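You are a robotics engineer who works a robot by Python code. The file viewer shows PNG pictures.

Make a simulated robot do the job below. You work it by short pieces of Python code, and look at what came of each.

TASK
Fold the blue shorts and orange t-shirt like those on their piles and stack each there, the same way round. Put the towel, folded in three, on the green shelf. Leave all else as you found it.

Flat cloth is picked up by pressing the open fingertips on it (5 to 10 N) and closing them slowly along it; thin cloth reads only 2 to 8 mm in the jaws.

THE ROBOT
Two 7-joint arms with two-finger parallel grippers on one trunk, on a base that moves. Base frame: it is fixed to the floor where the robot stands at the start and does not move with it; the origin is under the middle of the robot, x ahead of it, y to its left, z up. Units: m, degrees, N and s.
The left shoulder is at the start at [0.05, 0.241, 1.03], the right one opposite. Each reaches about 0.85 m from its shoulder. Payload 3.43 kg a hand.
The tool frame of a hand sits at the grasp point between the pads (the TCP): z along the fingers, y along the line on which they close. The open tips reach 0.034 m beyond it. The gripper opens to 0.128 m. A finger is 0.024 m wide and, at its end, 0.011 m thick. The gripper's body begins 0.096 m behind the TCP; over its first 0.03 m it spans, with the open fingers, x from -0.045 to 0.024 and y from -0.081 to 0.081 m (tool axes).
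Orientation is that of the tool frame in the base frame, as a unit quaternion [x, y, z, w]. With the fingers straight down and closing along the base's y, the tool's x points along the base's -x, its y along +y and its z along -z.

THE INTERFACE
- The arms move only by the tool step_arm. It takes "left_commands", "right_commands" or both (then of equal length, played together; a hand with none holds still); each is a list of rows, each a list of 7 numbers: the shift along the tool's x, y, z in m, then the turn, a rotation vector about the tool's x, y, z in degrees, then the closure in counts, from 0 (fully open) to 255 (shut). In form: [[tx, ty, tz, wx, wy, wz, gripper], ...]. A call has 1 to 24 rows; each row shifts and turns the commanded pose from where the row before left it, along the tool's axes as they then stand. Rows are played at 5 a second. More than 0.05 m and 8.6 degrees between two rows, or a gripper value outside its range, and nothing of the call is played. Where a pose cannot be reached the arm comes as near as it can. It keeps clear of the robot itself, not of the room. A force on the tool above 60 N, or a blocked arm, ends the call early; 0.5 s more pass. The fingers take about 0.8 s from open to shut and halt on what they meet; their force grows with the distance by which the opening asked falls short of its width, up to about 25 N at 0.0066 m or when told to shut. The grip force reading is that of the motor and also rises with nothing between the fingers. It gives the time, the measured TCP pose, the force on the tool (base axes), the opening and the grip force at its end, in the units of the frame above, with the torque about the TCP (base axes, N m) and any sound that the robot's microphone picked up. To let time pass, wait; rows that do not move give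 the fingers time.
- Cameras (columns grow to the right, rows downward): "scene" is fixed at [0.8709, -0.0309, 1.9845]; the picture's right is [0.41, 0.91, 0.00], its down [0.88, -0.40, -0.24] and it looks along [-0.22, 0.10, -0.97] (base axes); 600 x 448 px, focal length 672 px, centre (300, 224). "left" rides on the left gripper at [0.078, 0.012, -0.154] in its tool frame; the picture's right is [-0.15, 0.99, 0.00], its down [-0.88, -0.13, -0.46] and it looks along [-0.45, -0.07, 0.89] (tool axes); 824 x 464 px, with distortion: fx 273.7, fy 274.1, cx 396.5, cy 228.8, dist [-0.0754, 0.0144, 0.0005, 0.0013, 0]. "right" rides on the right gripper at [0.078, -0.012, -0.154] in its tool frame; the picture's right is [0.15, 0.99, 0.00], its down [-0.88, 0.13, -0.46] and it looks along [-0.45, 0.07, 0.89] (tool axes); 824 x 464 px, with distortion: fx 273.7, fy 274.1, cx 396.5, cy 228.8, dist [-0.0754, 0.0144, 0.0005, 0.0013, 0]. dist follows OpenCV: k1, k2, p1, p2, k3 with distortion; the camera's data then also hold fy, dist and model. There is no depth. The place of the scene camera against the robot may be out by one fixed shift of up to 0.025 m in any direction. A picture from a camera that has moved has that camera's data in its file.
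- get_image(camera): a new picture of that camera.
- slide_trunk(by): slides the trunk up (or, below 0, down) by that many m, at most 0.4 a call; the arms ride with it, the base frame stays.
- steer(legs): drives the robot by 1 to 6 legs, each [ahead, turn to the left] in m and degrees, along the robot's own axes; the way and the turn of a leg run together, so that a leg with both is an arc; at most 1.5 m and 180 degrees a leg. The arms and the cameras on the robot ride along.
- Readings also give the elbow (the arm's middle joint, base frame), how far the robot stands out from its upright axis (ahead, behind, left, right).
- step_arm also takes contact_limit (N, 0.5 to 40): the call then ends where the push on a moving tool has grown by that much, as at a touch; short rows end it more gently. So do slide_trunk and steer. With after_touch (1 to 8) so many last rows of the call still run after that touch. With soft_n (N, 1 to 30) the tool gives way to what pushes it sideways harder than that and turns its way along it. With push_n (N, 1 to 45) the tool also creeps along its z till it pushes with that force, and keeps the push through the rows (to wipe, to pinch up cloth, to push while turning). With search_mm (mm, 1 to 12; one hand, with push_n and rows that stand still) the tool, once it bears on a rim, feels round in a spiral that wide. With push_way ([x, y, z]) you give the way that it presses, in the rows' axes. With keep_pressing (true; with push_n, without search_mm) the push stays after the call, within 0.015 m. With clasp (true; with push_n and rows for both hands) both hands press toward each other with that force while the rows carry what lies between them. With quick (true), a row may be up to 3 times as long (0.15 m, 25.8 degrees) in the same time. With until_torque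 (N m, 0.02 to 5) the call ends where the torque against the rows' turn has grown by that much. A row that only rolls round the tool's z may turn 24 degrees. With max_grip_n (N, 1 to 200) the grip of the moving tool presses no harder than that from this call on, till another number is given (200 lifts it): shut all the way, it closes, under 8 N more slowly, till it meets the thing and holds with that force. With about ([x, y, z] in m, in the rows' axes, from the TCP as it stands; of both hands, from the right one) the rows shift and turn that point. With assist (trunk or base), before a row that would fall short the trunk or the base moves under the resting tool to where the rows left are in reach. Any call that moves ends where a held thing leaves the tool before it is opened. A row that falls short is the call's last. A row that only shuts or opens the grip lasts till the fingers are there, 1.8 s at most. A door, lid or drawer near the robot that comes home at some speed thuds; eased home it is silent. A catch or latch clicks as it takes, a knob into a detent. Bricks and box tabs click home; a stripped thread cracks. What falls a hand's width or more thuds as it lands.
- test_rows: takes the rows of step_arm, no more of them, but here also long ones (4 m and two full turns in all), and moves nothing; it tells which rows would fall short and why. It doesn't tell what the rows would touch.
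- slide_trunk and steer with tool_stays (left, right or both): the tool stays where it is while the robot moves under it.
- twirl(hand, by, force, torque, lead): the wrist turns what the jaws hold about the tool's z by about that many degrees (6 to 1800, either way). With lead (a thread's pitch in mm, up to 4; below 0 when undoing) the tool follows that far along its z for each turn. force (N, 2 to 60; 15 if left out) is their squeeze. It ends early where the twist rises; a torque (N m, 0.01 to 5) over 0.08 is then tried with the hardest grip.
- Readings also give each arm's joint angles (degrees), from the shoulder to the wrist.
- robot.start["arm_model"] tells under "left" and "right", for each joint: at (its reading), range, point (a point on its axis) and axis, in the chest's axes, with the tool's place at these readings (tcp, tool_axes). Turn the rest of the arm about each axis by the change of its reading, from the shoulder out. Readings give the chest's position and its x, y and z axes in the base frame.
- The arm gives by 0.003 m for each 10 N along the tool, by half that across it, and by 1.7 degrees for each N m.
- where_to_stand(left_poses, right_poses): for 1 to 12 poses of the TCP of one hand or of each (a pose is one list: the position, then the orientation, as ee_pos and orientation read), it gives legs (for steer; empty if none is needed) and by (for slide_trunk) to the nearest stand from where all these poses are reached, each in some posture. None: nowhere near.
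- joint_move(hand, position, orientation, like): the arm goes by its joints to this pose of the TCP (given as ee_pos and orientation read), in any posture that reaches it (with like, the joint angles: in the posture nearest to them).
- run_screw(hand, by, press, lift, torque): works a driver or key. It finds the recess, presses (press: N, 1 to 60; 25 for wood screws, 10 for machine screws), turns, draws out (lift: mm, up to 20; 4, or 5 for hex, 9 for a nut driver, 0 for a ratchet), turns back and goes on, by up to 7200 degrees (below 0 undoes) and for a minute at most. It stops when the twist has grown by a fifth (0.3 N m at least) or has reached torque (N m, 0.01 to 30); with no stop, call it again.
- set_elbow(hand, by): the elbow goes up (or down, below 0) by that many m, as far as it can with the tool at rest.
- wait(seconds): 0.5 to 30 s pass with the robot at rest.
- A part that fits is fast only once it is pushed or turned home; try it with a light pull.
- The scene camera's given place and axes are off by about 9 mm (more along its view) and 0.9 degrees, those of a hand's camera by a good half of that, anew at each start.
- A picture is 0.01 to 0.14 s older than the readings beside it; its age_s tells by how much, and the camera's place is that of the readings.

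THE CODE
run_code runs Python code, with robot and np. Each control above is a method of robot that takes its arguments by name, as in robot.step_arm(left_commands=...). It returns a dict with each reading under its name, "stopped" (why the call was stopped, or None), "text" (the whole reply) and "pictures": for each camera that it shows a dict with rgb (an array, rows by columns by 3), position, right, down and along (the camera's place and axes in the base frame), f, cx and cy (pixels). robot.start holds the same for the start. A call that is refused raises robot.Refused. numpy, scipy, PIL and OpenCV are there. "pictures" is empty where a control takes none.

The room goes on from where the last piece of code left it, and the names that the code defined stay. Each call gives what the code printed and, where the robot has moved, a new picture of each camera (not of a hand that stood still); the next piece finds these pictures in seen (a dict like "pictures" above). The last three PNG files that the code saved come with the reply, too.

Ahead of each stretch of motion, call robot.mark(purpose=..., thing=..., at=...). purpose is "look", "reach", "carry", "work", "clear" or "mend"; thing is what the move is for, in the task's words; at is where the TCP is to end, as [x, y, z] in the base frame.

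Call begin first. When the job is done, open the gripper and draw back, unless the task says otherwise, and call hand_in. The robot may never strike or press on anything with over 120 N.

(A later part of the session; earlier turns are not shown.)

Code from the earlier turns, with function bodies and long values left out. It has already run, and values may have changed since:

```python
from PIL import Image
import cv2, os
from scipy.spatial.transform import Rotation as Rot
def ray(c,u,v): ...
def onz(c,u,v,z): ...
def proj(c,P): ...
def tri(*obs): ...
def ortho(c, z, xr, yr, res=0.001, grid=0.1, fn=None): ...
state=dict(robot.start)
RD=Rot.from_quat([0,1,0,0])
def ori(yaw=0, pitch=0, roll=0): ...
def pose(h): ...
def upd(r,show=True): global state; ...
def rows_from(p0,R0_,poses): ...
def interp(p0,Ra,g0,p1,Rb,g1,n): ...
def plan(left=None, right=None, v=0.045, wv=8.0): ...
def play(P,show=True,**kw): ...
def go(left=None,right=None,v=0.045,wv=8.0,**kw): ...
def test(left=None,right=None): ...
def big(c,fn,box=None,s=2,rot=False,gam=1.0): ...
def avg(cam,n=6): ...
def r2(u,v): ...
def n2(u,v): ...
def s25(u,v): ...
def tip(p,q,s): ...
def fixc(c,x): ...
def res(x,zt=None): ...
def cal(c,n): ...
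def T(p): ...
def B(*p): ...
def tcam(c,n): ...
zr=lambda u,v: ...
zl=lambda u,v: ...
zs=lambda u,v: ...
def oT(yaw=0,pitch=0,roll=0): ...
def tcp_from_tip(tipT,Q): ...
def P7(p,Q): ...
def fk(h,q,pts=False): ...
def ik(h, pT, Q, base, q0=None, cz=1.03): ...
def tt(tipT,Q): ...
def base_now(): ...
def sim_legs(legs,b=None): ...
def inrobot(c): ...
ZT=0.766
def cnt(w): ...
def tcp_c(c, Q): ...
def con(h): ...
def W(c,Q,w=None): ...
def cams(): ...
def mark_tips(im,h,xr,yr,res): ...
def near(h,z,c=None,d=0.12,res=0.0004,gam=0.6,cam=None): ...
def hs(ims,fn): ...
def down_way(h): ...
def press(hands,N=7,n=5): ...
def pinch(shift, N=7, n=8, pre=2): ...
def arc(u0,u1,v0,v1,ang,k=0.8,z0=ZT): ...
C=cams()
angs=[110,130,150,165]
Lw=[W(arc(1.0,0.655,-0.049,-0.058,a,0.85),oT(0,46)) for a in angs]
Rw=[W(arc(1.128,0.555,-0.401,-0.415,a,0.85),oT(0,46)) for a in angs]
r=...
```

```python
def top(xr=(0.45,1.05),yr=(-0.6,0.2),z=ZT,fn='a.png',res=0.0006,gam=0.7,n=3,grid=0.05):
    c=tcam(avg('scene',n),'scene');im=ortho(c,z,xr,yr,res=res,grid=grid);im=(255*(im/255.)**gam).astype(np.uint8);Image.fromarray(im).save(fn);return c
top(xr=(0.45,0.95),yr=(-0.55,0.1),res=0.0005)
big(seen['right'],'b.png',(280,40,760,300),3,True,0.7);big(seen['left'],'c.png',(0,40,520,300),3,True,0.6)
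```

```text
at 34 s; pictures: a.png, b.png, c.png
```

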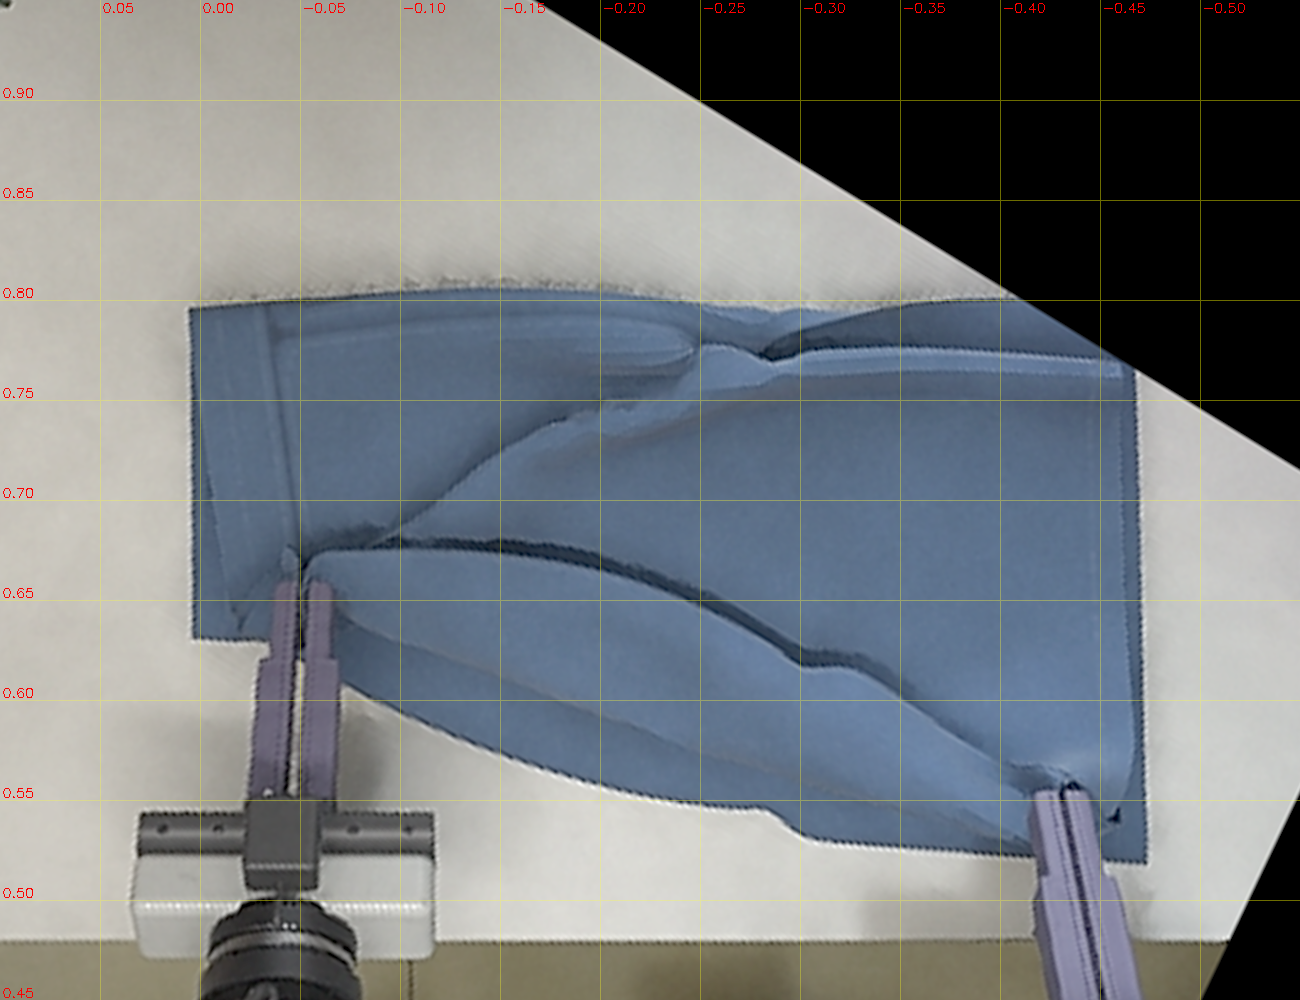

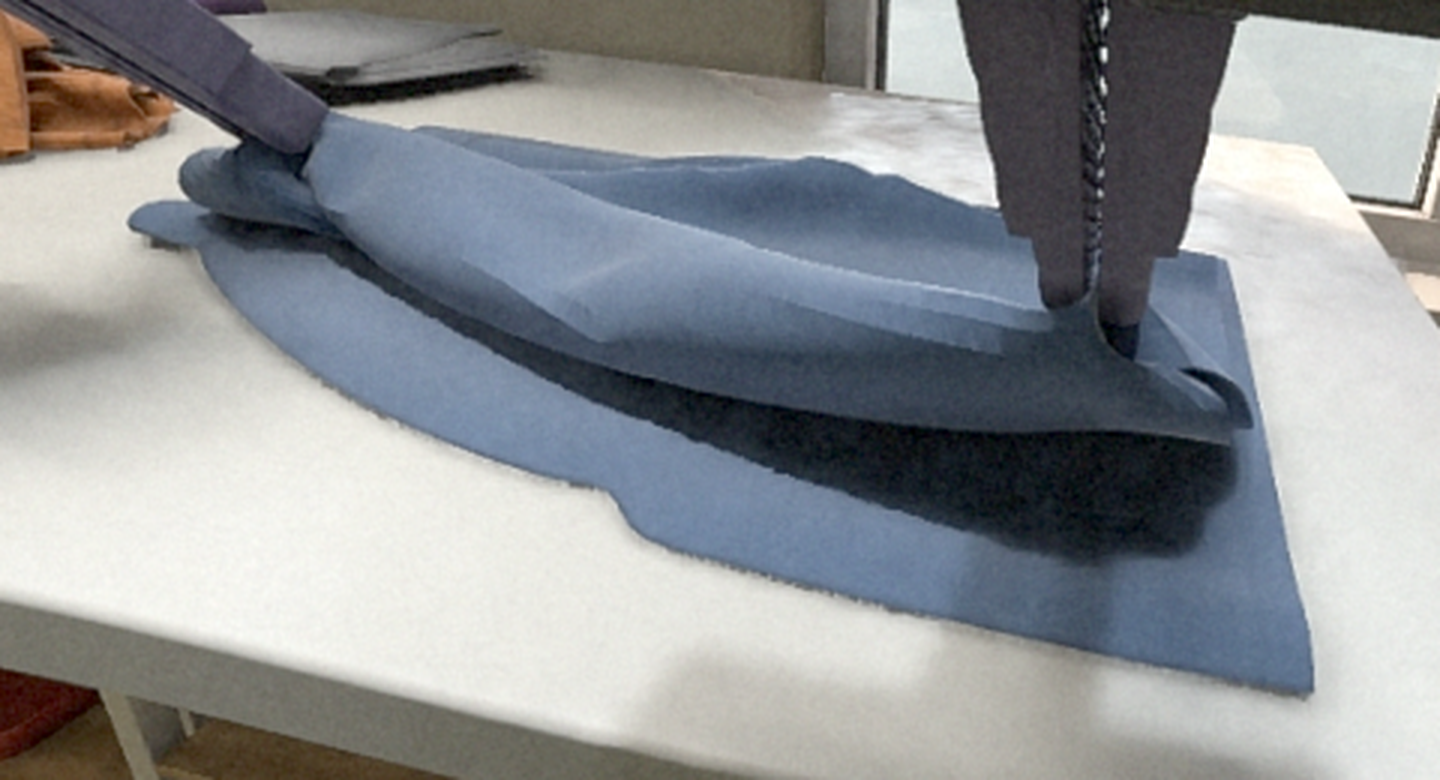

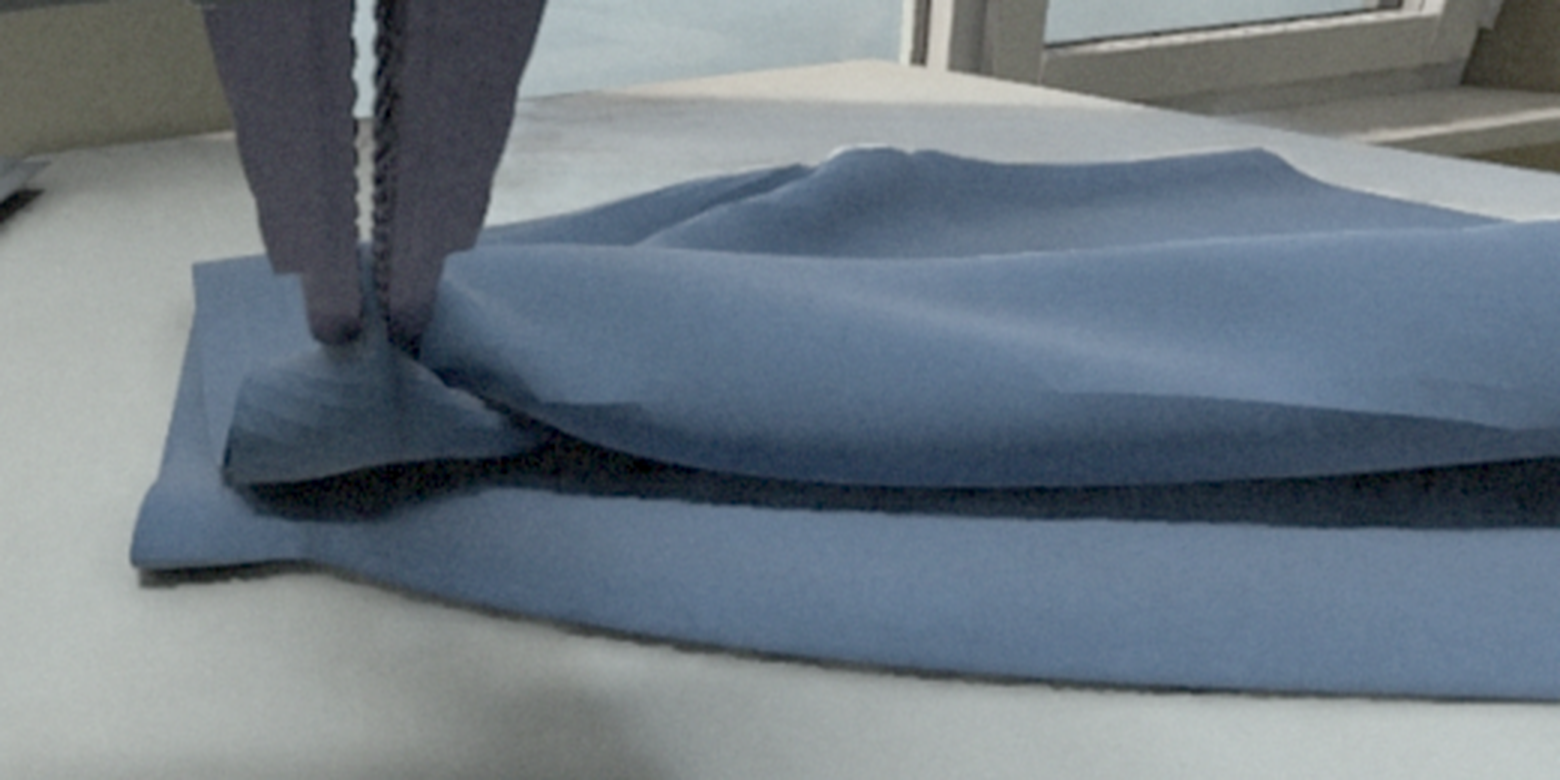

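```python
Q=oT(0,50)
Lw=[W([0.72,-0.054,0.875],Q),W([0.79,-0.05,0.915],Q),W([0.75,-0.052,0.875],Q),W([0.712,-0.054,0.825],Q)]
Rw=[W([0.65,-0.414,0.94],Q),W([0.76,-0.412,1.0],Q),W([0.68,-0.416,0.94],Q),W([0.61,-0.418,0.855],Q)]
r=test(Lw,Rw)
if 'every row is in reach' in r['text']:
    robot.mark(purpose="mend",thing="the lengthwise fold of the blue shorts",at=list(map(float,Rw[-1][0])))
    r=go(Lw,Rw,v=0.03);print(con('left'),con('right'))
top(xr=(0.45,0.95),yr=(-0.55,0.1),res=0.0005);
```

```text
every row is in reach
t 37.7 stopped None
  left [0.6947, 0.0314, 0.8552] [-0.054, 0.904, 0.028, 0.424] F [-1.6, -2.4, -1.1] w 0.0048 gf 25.3
  right [0.6378, -0.3418, 0.8862] [-0.055, 0.904, 0.025, 0.423] F [-1.9, -0.2, 1.4] w 0.002 gf 24.7
[ 0.7118 -0.0539  0.8242] [ 0.6095 -0.4175  0.8552]
at 38 s; pictures: scene, right, left, a.png
```

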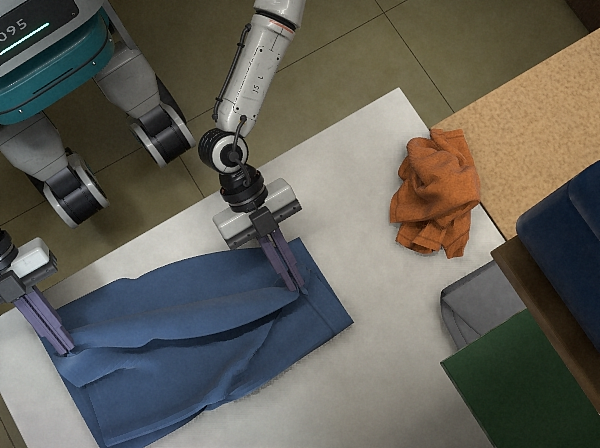

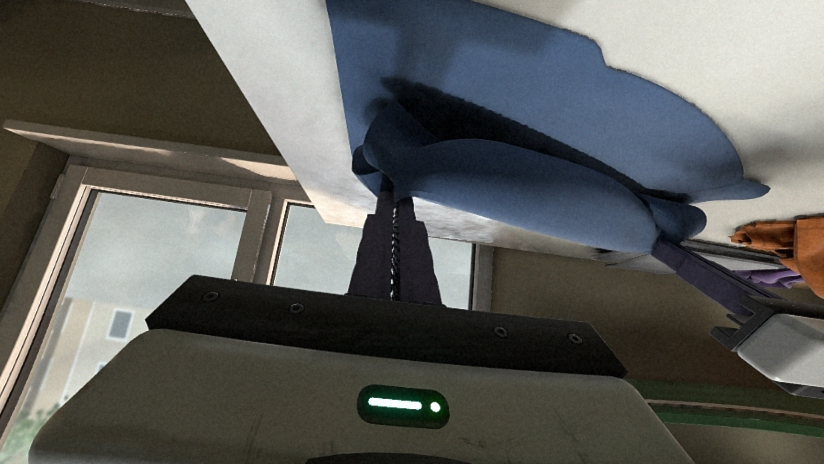

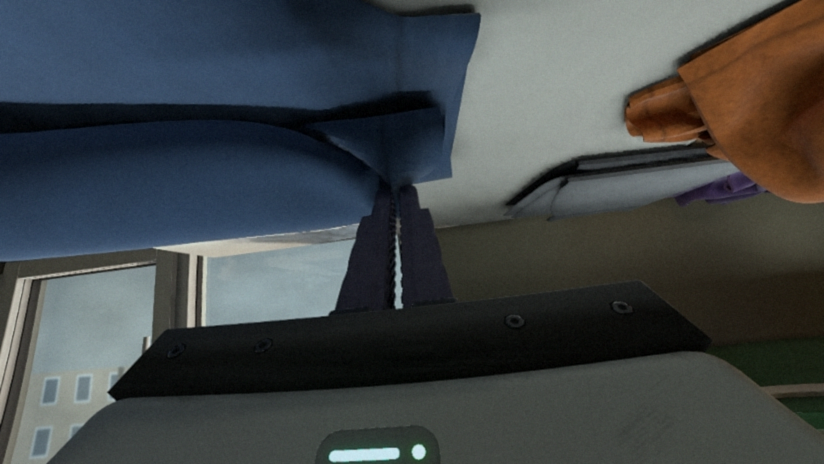

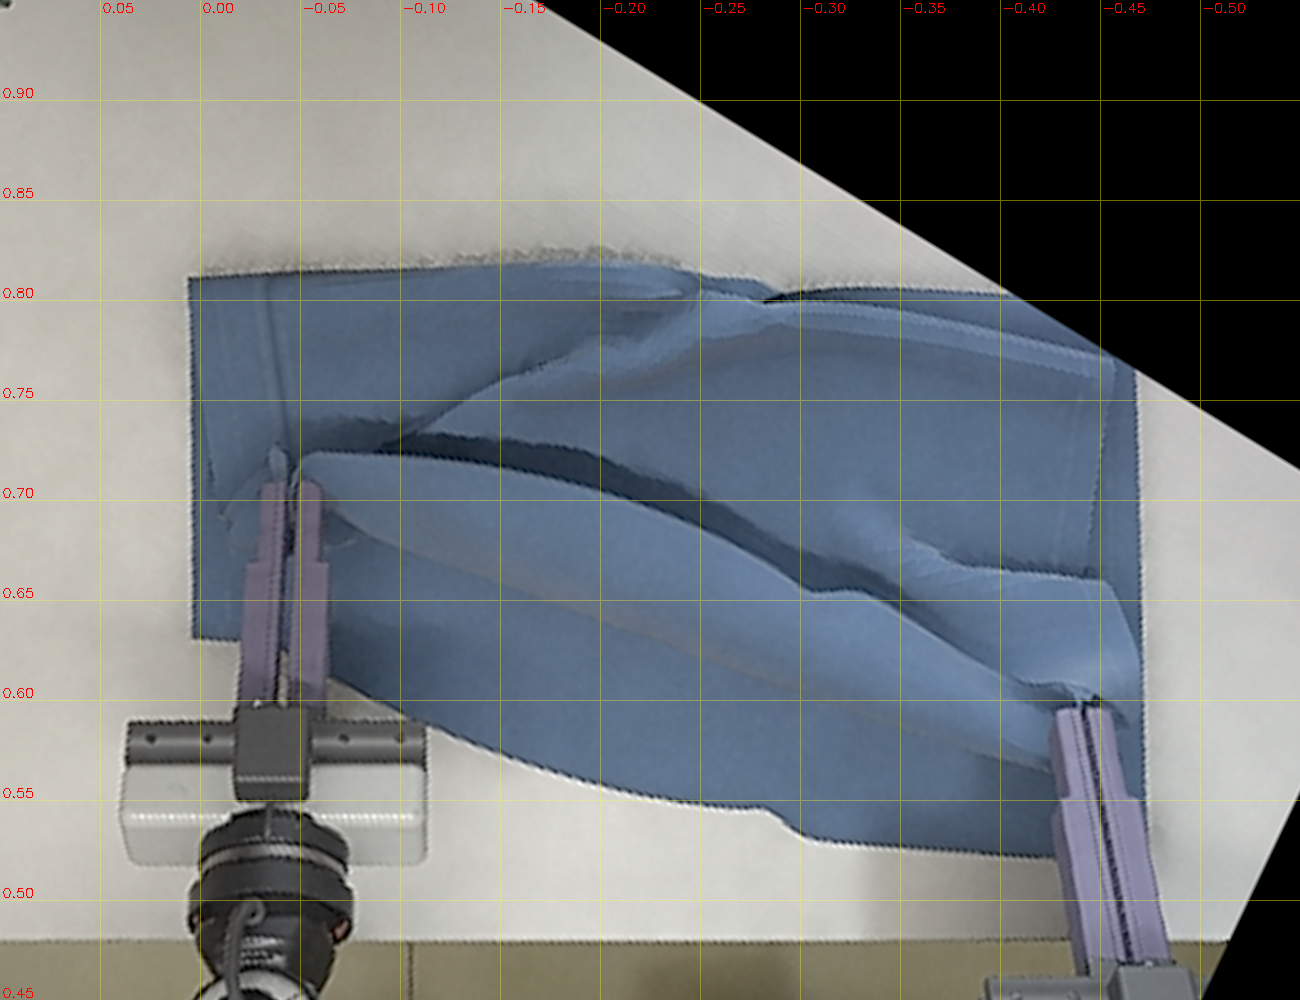

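```python
Lw=[W([0.705,-0.050,0.822],oT(0,50),0.012),W([0.69,-0.045,0.818],oT(0,48),0.03),W([0.62,-0.04,0.82],oT(0,40),0.04),W([0.56,-0.02,0.92],oT(0,25),0.05)]
Rw=[W([0.60,-0.421,0.85],oT(0,50),0.012),W([0.585,-0.425,0.84],oT(0,48),0.03),W([0.52,-0.43,0.83],oT(0,38),0.04),W([0.50,-0.44,0.92],oT(0,20),0.05)]
r=test(Lw,Rw)
if 'every row is in reach' in r['text']:
    robot.mark(purpose="clear",thing="the blue shorts",at=list(map(float,Rw[-1][0])))
    r=go(Lw,Rw,v=[0.006,0.008,0.025,0.04]);print(con('left'),con('right'))
top(xr=(0.45,0.95),yr=(-0.55,0.1),res=0.0005);
```

```text
every row is in reach
t 40.6 stopped None
  left [0.5545, 0.0484, 0.9566] [-0.062, 0.975, 0.011, 0.214] F [0.7, -0.7, -2.2] w 0.05 gf 0.1
  right [0.5496, -0.376, 0.9564] [-0.062, 0.983, 0.013, 0.174] F [-0.6, 0.1, -0.6] w 0.05 gf 0.1
[ 0.5596 -0.0201  0.9207] [ 0.4998 -0.4404  0.9203]
at 41 s; pictures: scene, right, left, a.png
```

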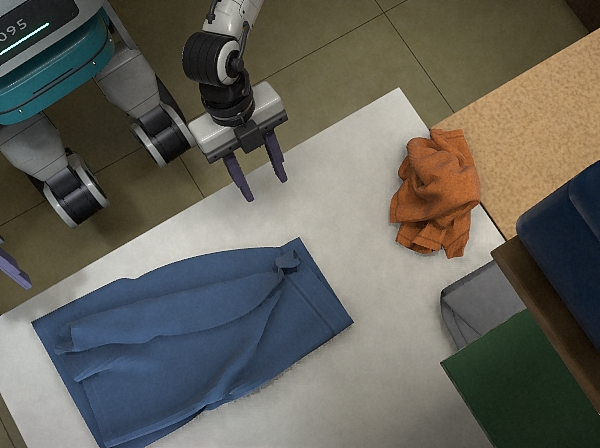

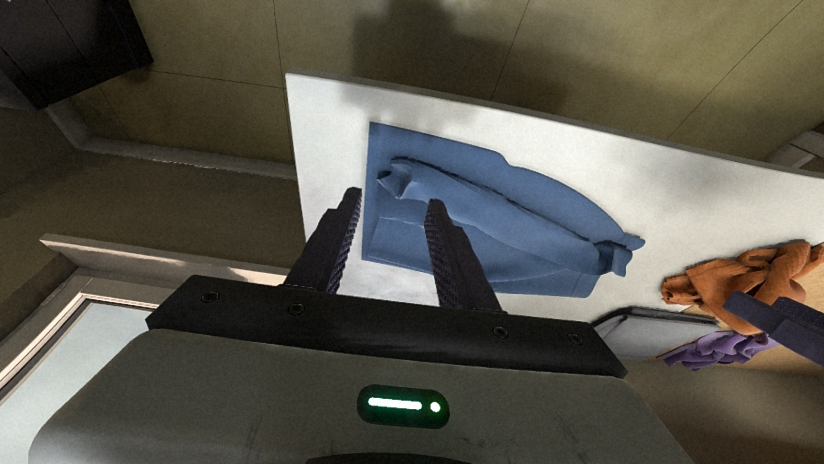

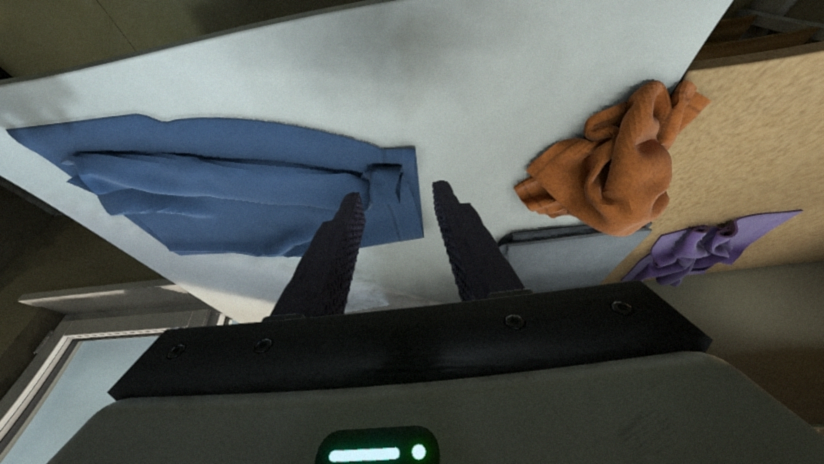

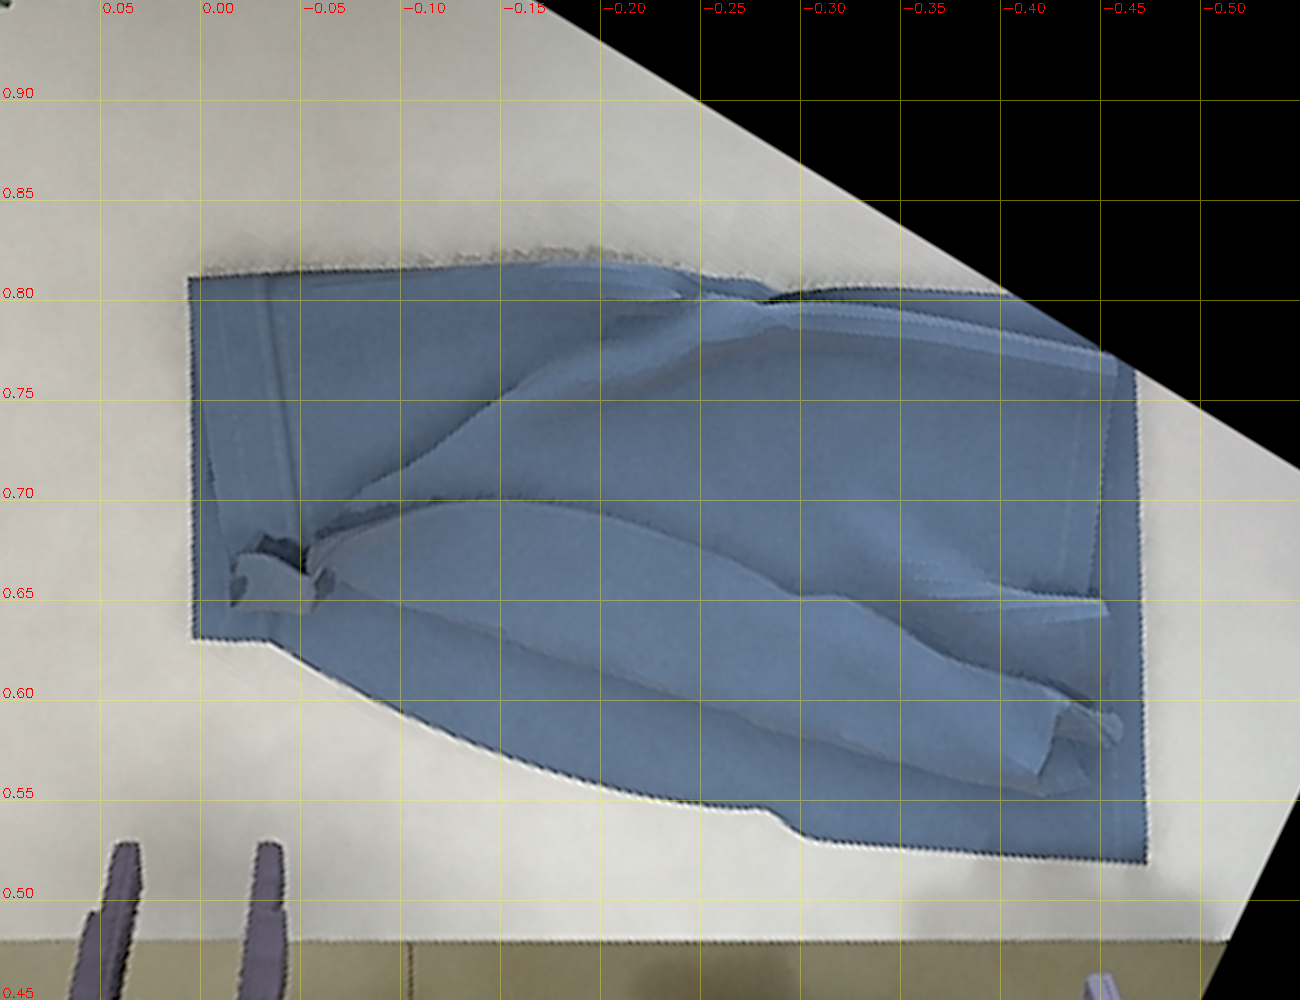

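```python
R3,L3=avg('right'),avg('left')
big(R3,'b.png',(350,110,660,310),5,True,0.75);big(L3,'c.png',(0,90,440,280),3.6,True,0.6);big(avg('scene'),'a.png',(20,220,370,448),4.5,False,0.6)
```

```text
at 41 s; pictures: b.png, c.png, a.png
```

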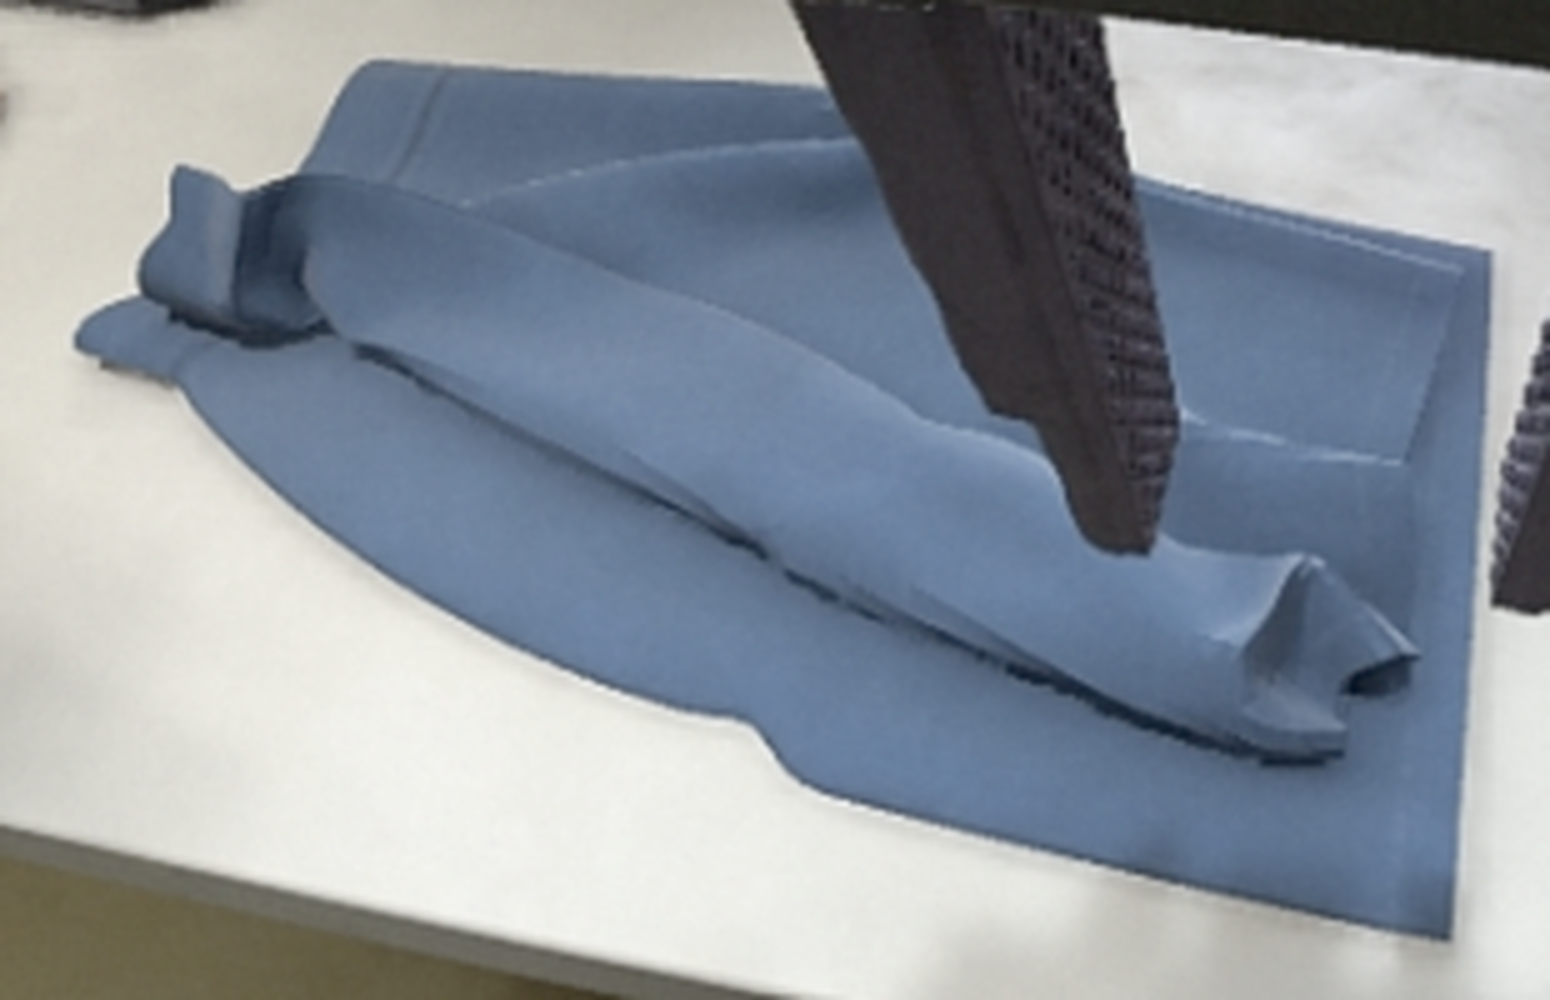

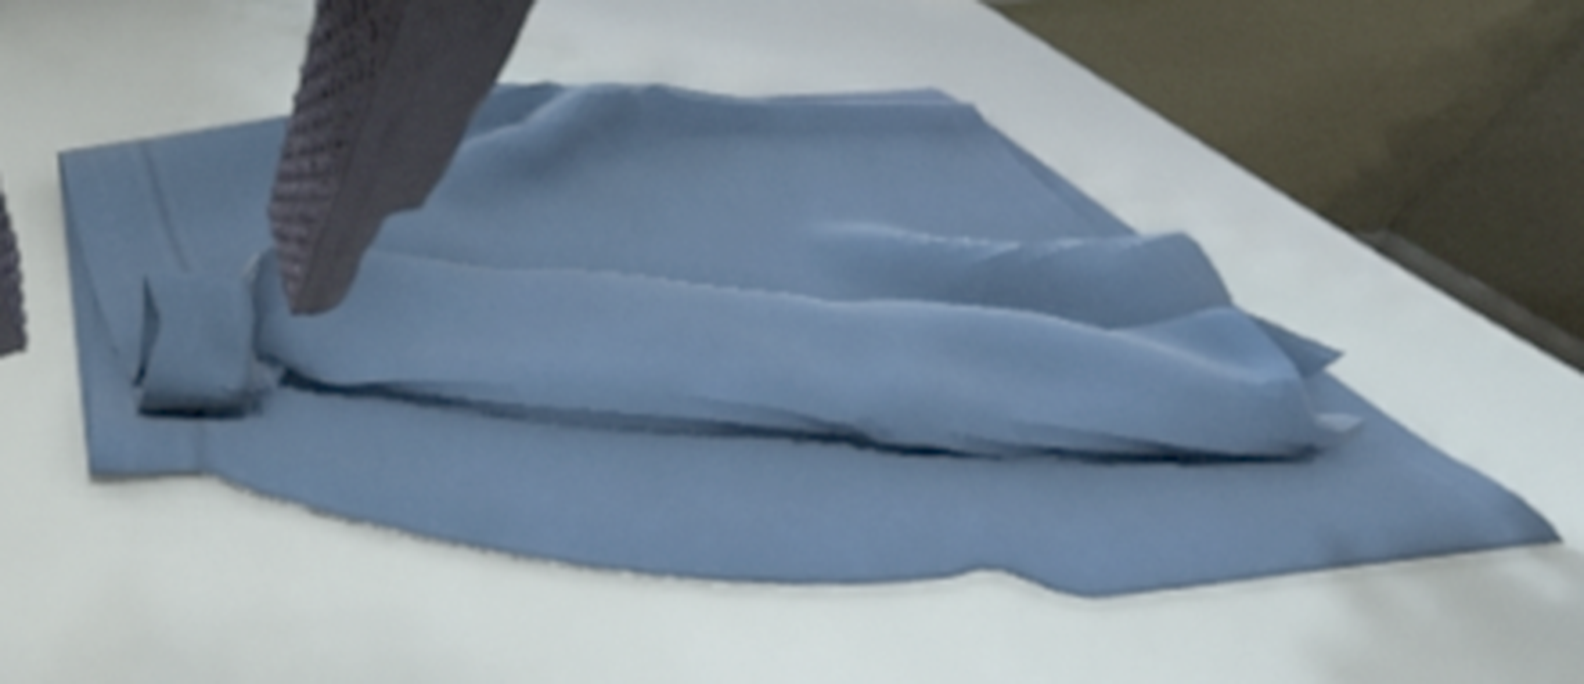

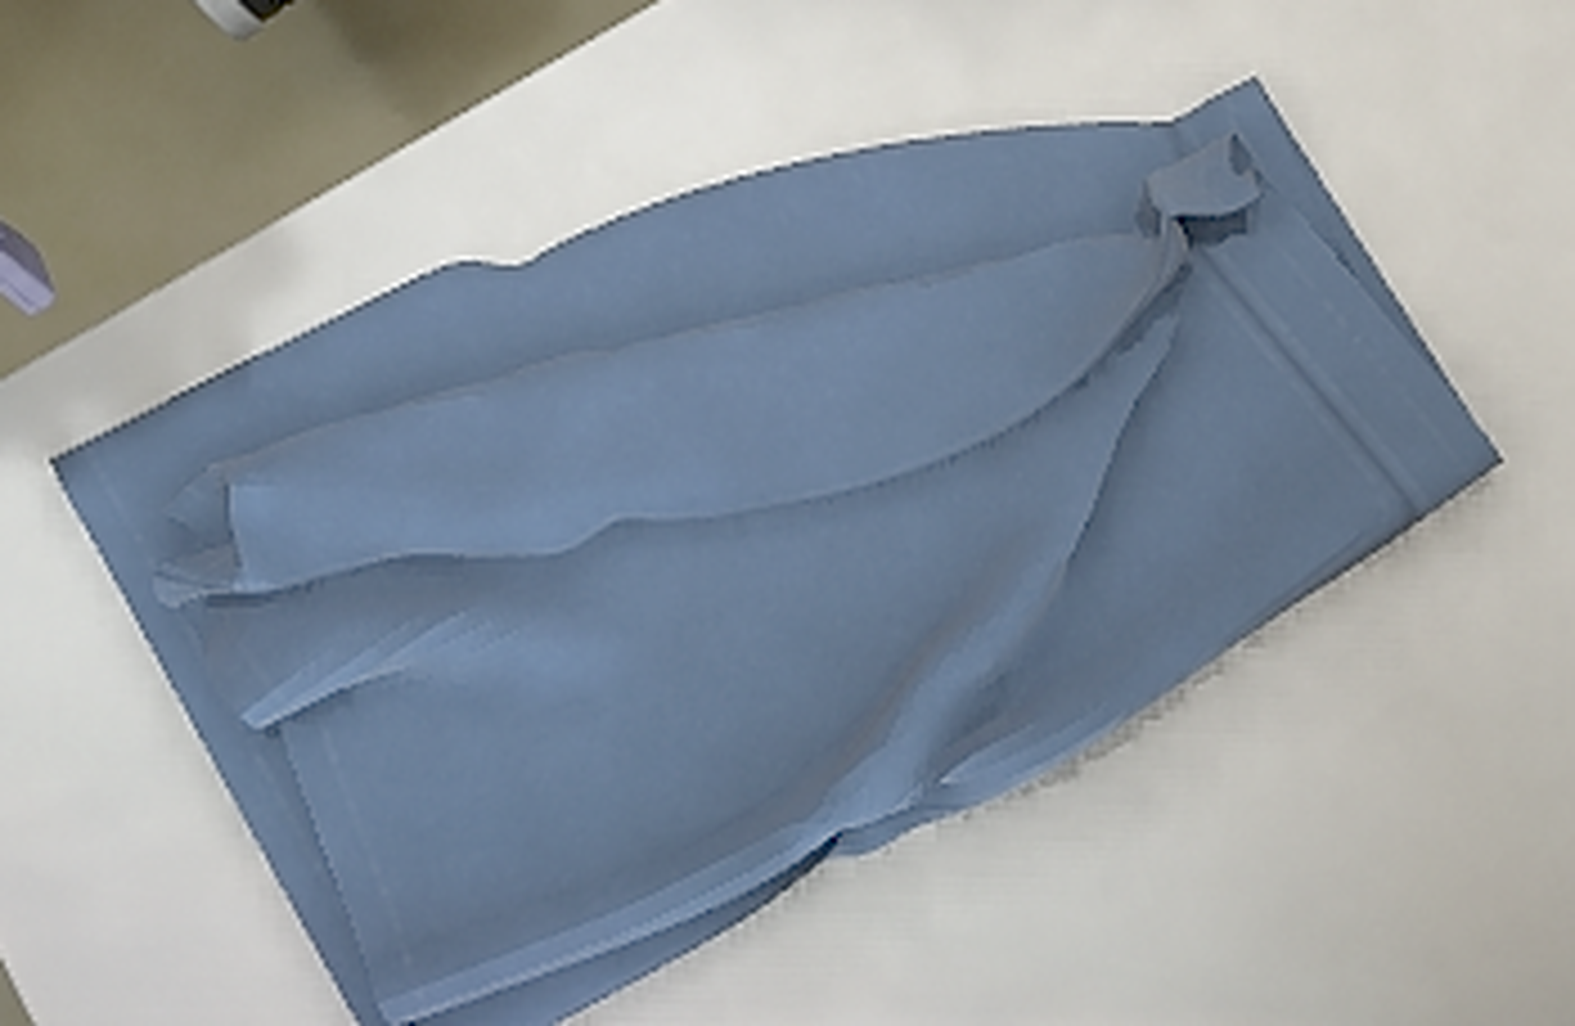

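```python
S3t=tcam(avg('scene',2),'scene');R3t=tcam(R3,'right');L3t=tcam(L3,'left')
e=[(1170,245),(1085,380),(980,445),(850,490),(720,512),(620,518),(570,548),(420,553),(250,590)]
e=[(20+u/4.5-0.5,220+v/4.5-0.5) for u,v in e]
def overlay(c,curves,box,s,fn,rot=True,gam=0.7):
    im=np.array(Image.fromarray((255*(c['rgb']/255.)**gam).astype(np.uint8)).crop(box).resize((int((box[2]-box[0])*s),int((box[3]-box[1])*s)),Image.LANCZOS))
    for P,col in curves:
        for u,v in proj(c,P):
            if np.isfinite(u): cv2.circle(im,(int((u+.5-box[0])*s),int((v+.5-box[1])*s)),4,col,-1)
    im=Image.fromarray(im);(im.rotate(180) if rot else im).save(fn)
cv=[(np.array([onz(S3t,u,v,z) for u,v in e]),col) for z,col in[(0.775,(255,0,0)),(0.785,(255,255,0)),(0.795,(0,255,0)),(0.805,(255,0,255))]]
overlay(R3t,cv,(350,110,660,310),5,'a.png');overlay(L3t,cv,(0,90,440,280),3.6,'b.png',gam=0.6)
print(cv[2][0].round(3))
```

```text
[[ 0.676 -0.062  0.795]
 [ 0.704 -0.117  0.795]
 [ 0.704 -0.163  0.795]
 [ 0.693 -0.213  0.795]
 [ 0.675 -0.259  0.795]
 [ 0.657 -0.292  0.795]
 [ 0.657 -0.314  0.795]
 [ 0.63  -0.362  0.795]
 [ 0.609 -0.423  0.795]]
at 41 s; pictures: a.png, b.png
```

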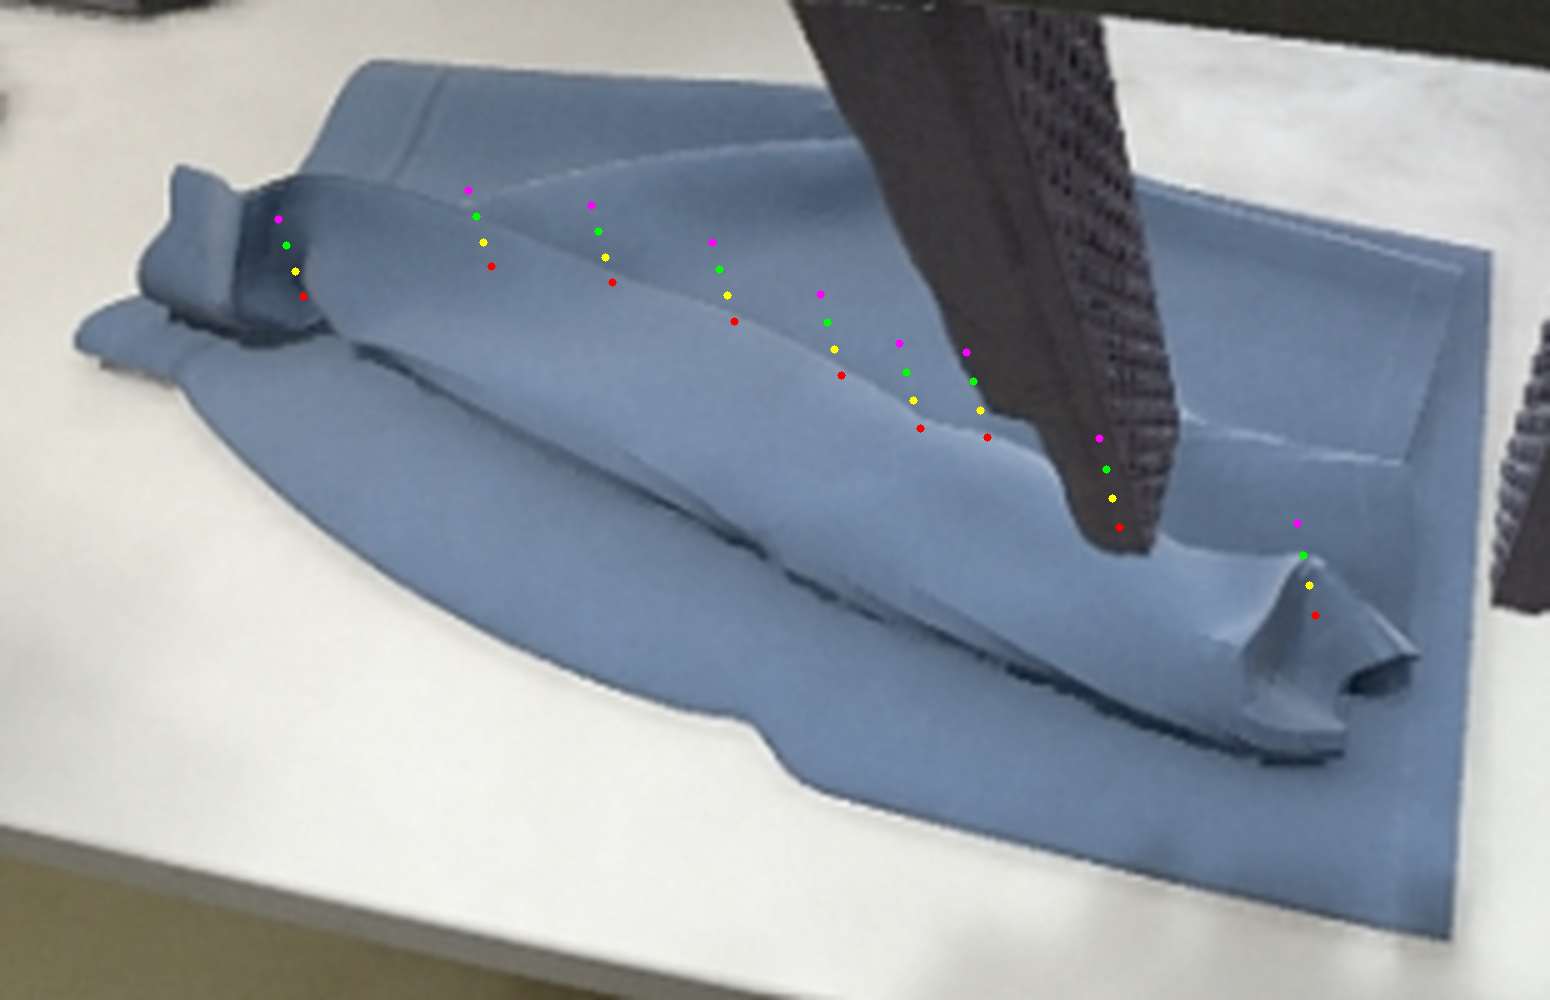

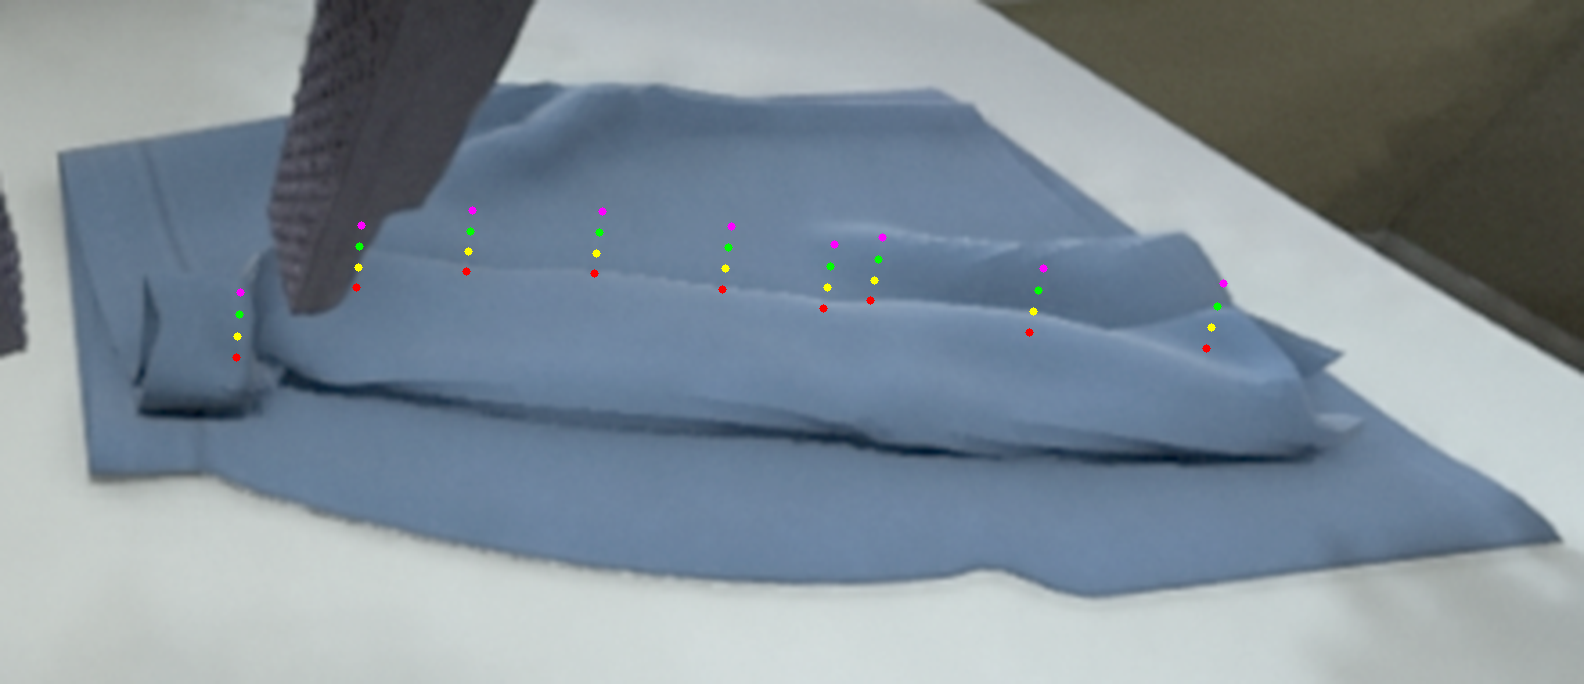

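```python
def oS(pitch=0,spin=0,yaw=0): return Rot.from_euler('z',yaw+7.04,degrees=True)*Rot.from_euler('y',-pitch,degrees=True)*Rot.from_euler('z',spin,degrees=True)*RD
def WT(c,Q,w=None): return (B(c)-Q.apply([0,0,0.034]),Q,None if w is None else cnt(w))
def tipT(h): p,Q=pose(h);return T(p+Q.apply([0,0,0.034])).round(4)
def ikpath(h,Ws,base,q0=None,cz=None,steps=3,show=True):
    cz=cz or state['chest position'][2];q=q0;prev=None
    for w in Ws:
        seq=[(w[0],w[1],0)] if prev is None else interp(prev[0],prev[1],0,w[0],w[1],0,steps)
        for p,Q,_ in seq: s=ik(h,T(p),Q,base,q,cz);q=s[0]
        if show: print(h,T(w[0]).round(3),*s)
        prev=w
    return q
bb=tuple(sim_legs([[0.10,0]]));print(bb)
ql=ikpath('left',[WT([0.64,-0.05,0.9],oS(0,-45)),WT([0.675,-0.08,0.785],oS(-15,-90)),WT([0.69,-0.08,0.85],oS(30,-90))],bb)
qr=ikpath('right',[WT([0.56,-0.42,0.9],oS(0,0)),WT([0.597,-0.42,0.78],oS(-35,0)),WT([0.62,-0.42,0.87],oS(30,0))],bb)
b2=tuple(sim_legs([[0.0,0]]))
ikpath('left',[WT([0.66,-0.08,0.81],oS(55,-90)),WT([0.58,-0.08,0.85],oS(55,-90))],b2,ql);
ikpath('right',[WT([0.56,-0.42,0.83],oS(55,0)),WT([0.54,-0.42,0.79],oS(70,0)),WT([0.54,-0.42,0.79],oS(85,0))],b2,qr);
```

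```text
(np.float64(0.154), np.float64(-0.233), np.float64(5.1))
left [ 0.64  -0.05   0.934] [ 115.   28. -101.   83.  112.  -93.    4.] 0.0 0.0 [0.43 0.16 1.15] [ 0.64 -0.05  1.17]
left [ 0.684 -0.08   0.818] [  97.   10. -102.   50.  110.  -99.  -56.] 0.0 0.0 [0.49 0.07 1.06] [ 0.74 -0.08  1.05]
left [ 0.673 -0.08   0.879] [ 108.   34. -101.  109.   75.  -74.  -17.] 0.0 0.0 [0.42 0.19 1.11] [ 0.55 -0.08  1.08]
right [ 0.56  -0.42   0.934] [ 127.   51. -108.  114.  -65.   92. -115.] 0.0 0.0 [ 0.42 -0.68  1.15] [ 0.56 -0.42  1.17]
right [ 0.617 -0.42   0.808] [  99.   31. -113.   67.  -54.  104. -142.] 0.0 0.0 [ 0.51 -0.59  1.07] [ 0.75 -0.42  1.  ]
right [ 0.603 -0.42   0.899] [ 120.   59. -106.  134. -102.   81.  -99.] 0.0 0.0 [ 0.4  -0.71  1.11] [ 0.49 -0.42  1.1 ]
left [ 0.632 -0.08   0.83 ] [  94.   36. -107.  113.   29.  -67.    2.] 0.0 0.0 [0.33 0.19 1.04] [ 0.44 -0.08  0.96]
left [ 0.552 -0.08   0.87 ] [  98.   41. -104.  131.   33.  -79.    6.] 0.0 0.0 [0.31 0.21 1.06] [ 0.36 -0.08  1.  ]
right [ 0.532 -0.42   0.85 ] [  90.   57. -102.  141. -153.   86.  -84.] 13.7 1.0 [ 0.33 -0.71  1.03] [ 0.35 -0.41  0.99]
right [ 0.508 -0.42   0.802] [ 108.   20. -144.  141. -161.  103.  -35.] 27.9 6.5 [ 0.42 -0.55  1.11] [ 0.3  -0.37  0.9 ]
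right [ 0.506 -0.42   0.793] [ 106.   13. -144.  137. -161.  112.  -30.] 50.8 12.0 [ 0.43 -0.51  1.1 ] [ 0.29 -0.35  0.88]
at 41 s; pictures: none, as the robot has not moved
```

```python
b2=base_now()
ikpath('left',[WT([0.64,-0.05,0.88],oS(10,-45)),WT([0.675,-0.08,0.785],oS(8,-90)),WT([0.70,-0.08,0.84],oS(40,-90)),WT([0.71,-0.08,0.87],oS(80,-90)),WT([0.65,-0.08,0.80],oS(52,-90))],b2);
ikpath('right',[WT([0.56,-0.42,0.88],oS(0,0)),WT([0.597,-0.42,0.78],oS(-25,0)),WT([0.65,-0.42,0.87],oS(30,0)),WT([0.68,-0.42,0.92],oS(90,0)),WT([0.60,-0.42,0.86],oS(70,0)),WT([0.55,-0.42,0.80],oS(50,0))],b2);
```

```text
left [ 0.634 -0.05   0.913] [ 111.   22. -104.   69.  104.  -84.   -5.] 0.0 0.0 [0.35 0.13 1.13] [ 0.59 -0.05  1.15]
left [ 0.67  -0.08   0.819] [  99.   12. -104.   54.  100.  -79.  -54.] 0.0 0.0 [0.38 0.08 1.07] [ 0.64 -0.08  1.05]
left [ 0.678 -0.08   0.866] [ 105.   28. -108.   92.   65.  -60.  -20.] 0.0 0.0 [0.34 0.15 1.1 ] [ 0.53 -0.08  1.05]
left [ 0.677 -0.08   0.876] [  90.   33. -111.  109.   -4.  -69.   18.] 0.0 0.0 [0.34 0.18 1.02] [ 0.44 -0.08  0.92]
left [ 0.623 -0.08   0.821] [  96.   35. -110.  113.   33.  -66.    3.] 0.0 0.0 [0.33 0.19 1.05] [ 0.44 -0.08  0.97]
right [ 0.56  -0.42   0.914] [ 118.   41. -108.   91.  -69.   91. -128.] 0.0 0.0 [ 0.36 -0.65  1.14] [ 0.56 -0.42  1.15]
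right [ 0.611 -0.42   0.811] [  96.   17. -110.   39.  -61.  106. -155.] 0.0 0.0 [ 0.43 -0.53  1.05] [ 0.71 -0.42  1.02]
right [ 0.633 -0.42   0.899] [ 115.   47. -108.  106. -101.   72. -114.] 0.0 0.0 [ 0.35 -0.67  1.12] [ 0.52 -0.42  1.1 ]
right [ 0.646 -0.42   0.92 ] [ 125.   22. -144.  126. -161.   90.  -42.] 34.9 10.0 [ 0.38 -0.56  1.18] [ 0.41 -0.36  0.96]
right [ 0.568 -0.42   0.872] [ 125.   36. -144.  140. -161.   83.  -49.] 11.3 3.1 [ 0.36 -0.63  1.17] [ 0.35 -0.4   0.97]
right [ 0.524 -0.42   0.822] [  87.   58. -102.  141. -152.   85.  -85.] 7.9 0.6 [ 0.33 -0.71  1.02] [ 0.35 -0.42  0.97]
at 41 s; pictures: none, as the robot has not moved
```

```python
q=np.array(state['right_joint angles']);print(q,state['left_joint angles'])
qalt=q.copy();qalt[4]+=180;qalt[5]*=-1;qalt[6]+=180;print(qalt,np.abs(fk('right',qalt)[0]-fk('right',q)[0]).max())
ikpath('right',[WT([0.56,-0.42,0.88],oS(0,0)),WT([0.597,-0.42,0.78],oS(-25,0)),WT([0.65,-0.42,0.87],oS(30,0)),WT([0.68,-0.42,0.92],oS(90,0)),WT([0.60,-0.42,0.86],oS(70,0)),WT([0.55,-0.42,0.80],oS(50,0))],b2,qalt);
print('pile work')
b3=(0.36,0.28,0)
for q0 in(q,qalt):
    ikpath('right',[WT([0.75,0.18,1.05],oS(45,0)),WT([0.9,0.18,1.05],oS(90,0)),WT([1.12,0.18,1.05],oS(100,0)),WT([1.0,0.18,0.93],oS(75,0)),WT([0.86,0.18,0.80],oS(45,0))],b3,q0);print()
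```

```text
[ 131.6   56.1 -107.6  121.7  -80.3   85.7 -112. ] [124.9, 41.9, -108.2, 104.8, 95.8, -75.2, 56.4]
[ 131.6   56.1 -107.6  121.7   99.7  -85.7   68. ] 0.00013710630490543219
right [ 0.56  -0.42   0.914] [ 118.   41. -108.   91.  111.  -91.   52.] 0.0 0.0 [ 0.36 -0.65  1.14] [ 0.56 -0.42  1.15]
right [ 0.611 -0.42   0.811] [  96.   17. -110.   39.  119. -106.   25.] 0.0 0.0 [ 0.43 -0.53  1.05] [ 0.71 -0.42  1.02]
right [ 0.633 -0.42   0.899] [ 115.   47. -108.  106.   79.  -72.   66.] 0.0 0.0 [ 0.35 -0.67  1.12] [ 0.52 -0.42  1.1 ]
right [ 0.646 -0.42   0.92 ] [  93.   52. -118.  126.  -17.  -82.  111.] 0.0 0.0 [ 0.35 -0.69  1.03] [ 0.41 -0.42  0.92]
right [ 0.568 -0.42   0.872] [  96.   56. -117.  141.    5.  -86.  106.] 0.2 0.0 [ 0.33 -0.71  1.04] [ 0.35 -0.42  0.95]
right [ 0.524 -0.42   0.822] [  97.   56. -112.  141.   30.  -82.  100.] 7.8 0.6 [ 0.33 -0.71  1.05] [ 0.35 -0.42  0.97]
pile work
right [0.726 0.18  1.074] [148.  34. -94. 130. -79.  86. -85.] 0.0 0.0 [ 0.55 -0.12  1.26] [0.56 0.18 1.24]
right [0.866 0.18  1.05 ] [ 132.   24. -123.  137. -157.   94.  -56.] 0.0 0.0 [ 0.63 -0.07  1.21] [0.63 0.18 1.05]
right [1.087 0.18  1.044] [ 125.    3. -144.   86. -161.   65.  -42.] 13.2 5.1 [0.67 0.03 1.19] [0.85 0.21 1.02]
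right [0.967 0.18  0.939] [ 131.   11. -143.  116. -153.   65.  -43.] 0.0 0.0 [ 0.65 -0.01  1.22] [0.74 0.18 1.  ]
right [0.836 0.18  0.824] [ 131.   12. -139.  129. -130.   57.  -49.] 0.0 0.0 [ 0.65 -0.01  1.22] [0.67 0.18 0.99]

right [0.726 0.18  1.074] [148.  34. -94. 130. 101. -86.  95.] 0.0 0.0 [ 0.55 -0.12  1.26] [0.56 0.18 1.24]
right [0.866 0.18  1.05 ] [ 132.   24. -123.  137.   23.  -94.  125.] 0.0 0.0 [ 0.63 -0.07  1.21] [0.63 0.18 1.05]
right [1.087 0.18  1.044] [ 115.   15. -132.   88.    2.  -67.  129.] 0.0 0.0 [ 0.69 -0.03  1.15] [0.85 0.18 1.  ]
right [0.967 0.18  0.939] [ 121.   21. -130.  115.   24.  -72.  123.] 0.0 0.0 [ 0.67 -0.06  1.17] [0.74 0.18 1.  ]
right [0.836 0.18  0.824] [ 119.   23. -127.  129.   49.  -69.  119.] 0.0 0.0 [ 0.67 -0.07  1.16] [0.67 0.18 0.99]
at 41 s; pictures: none, as the robot has not moved
```

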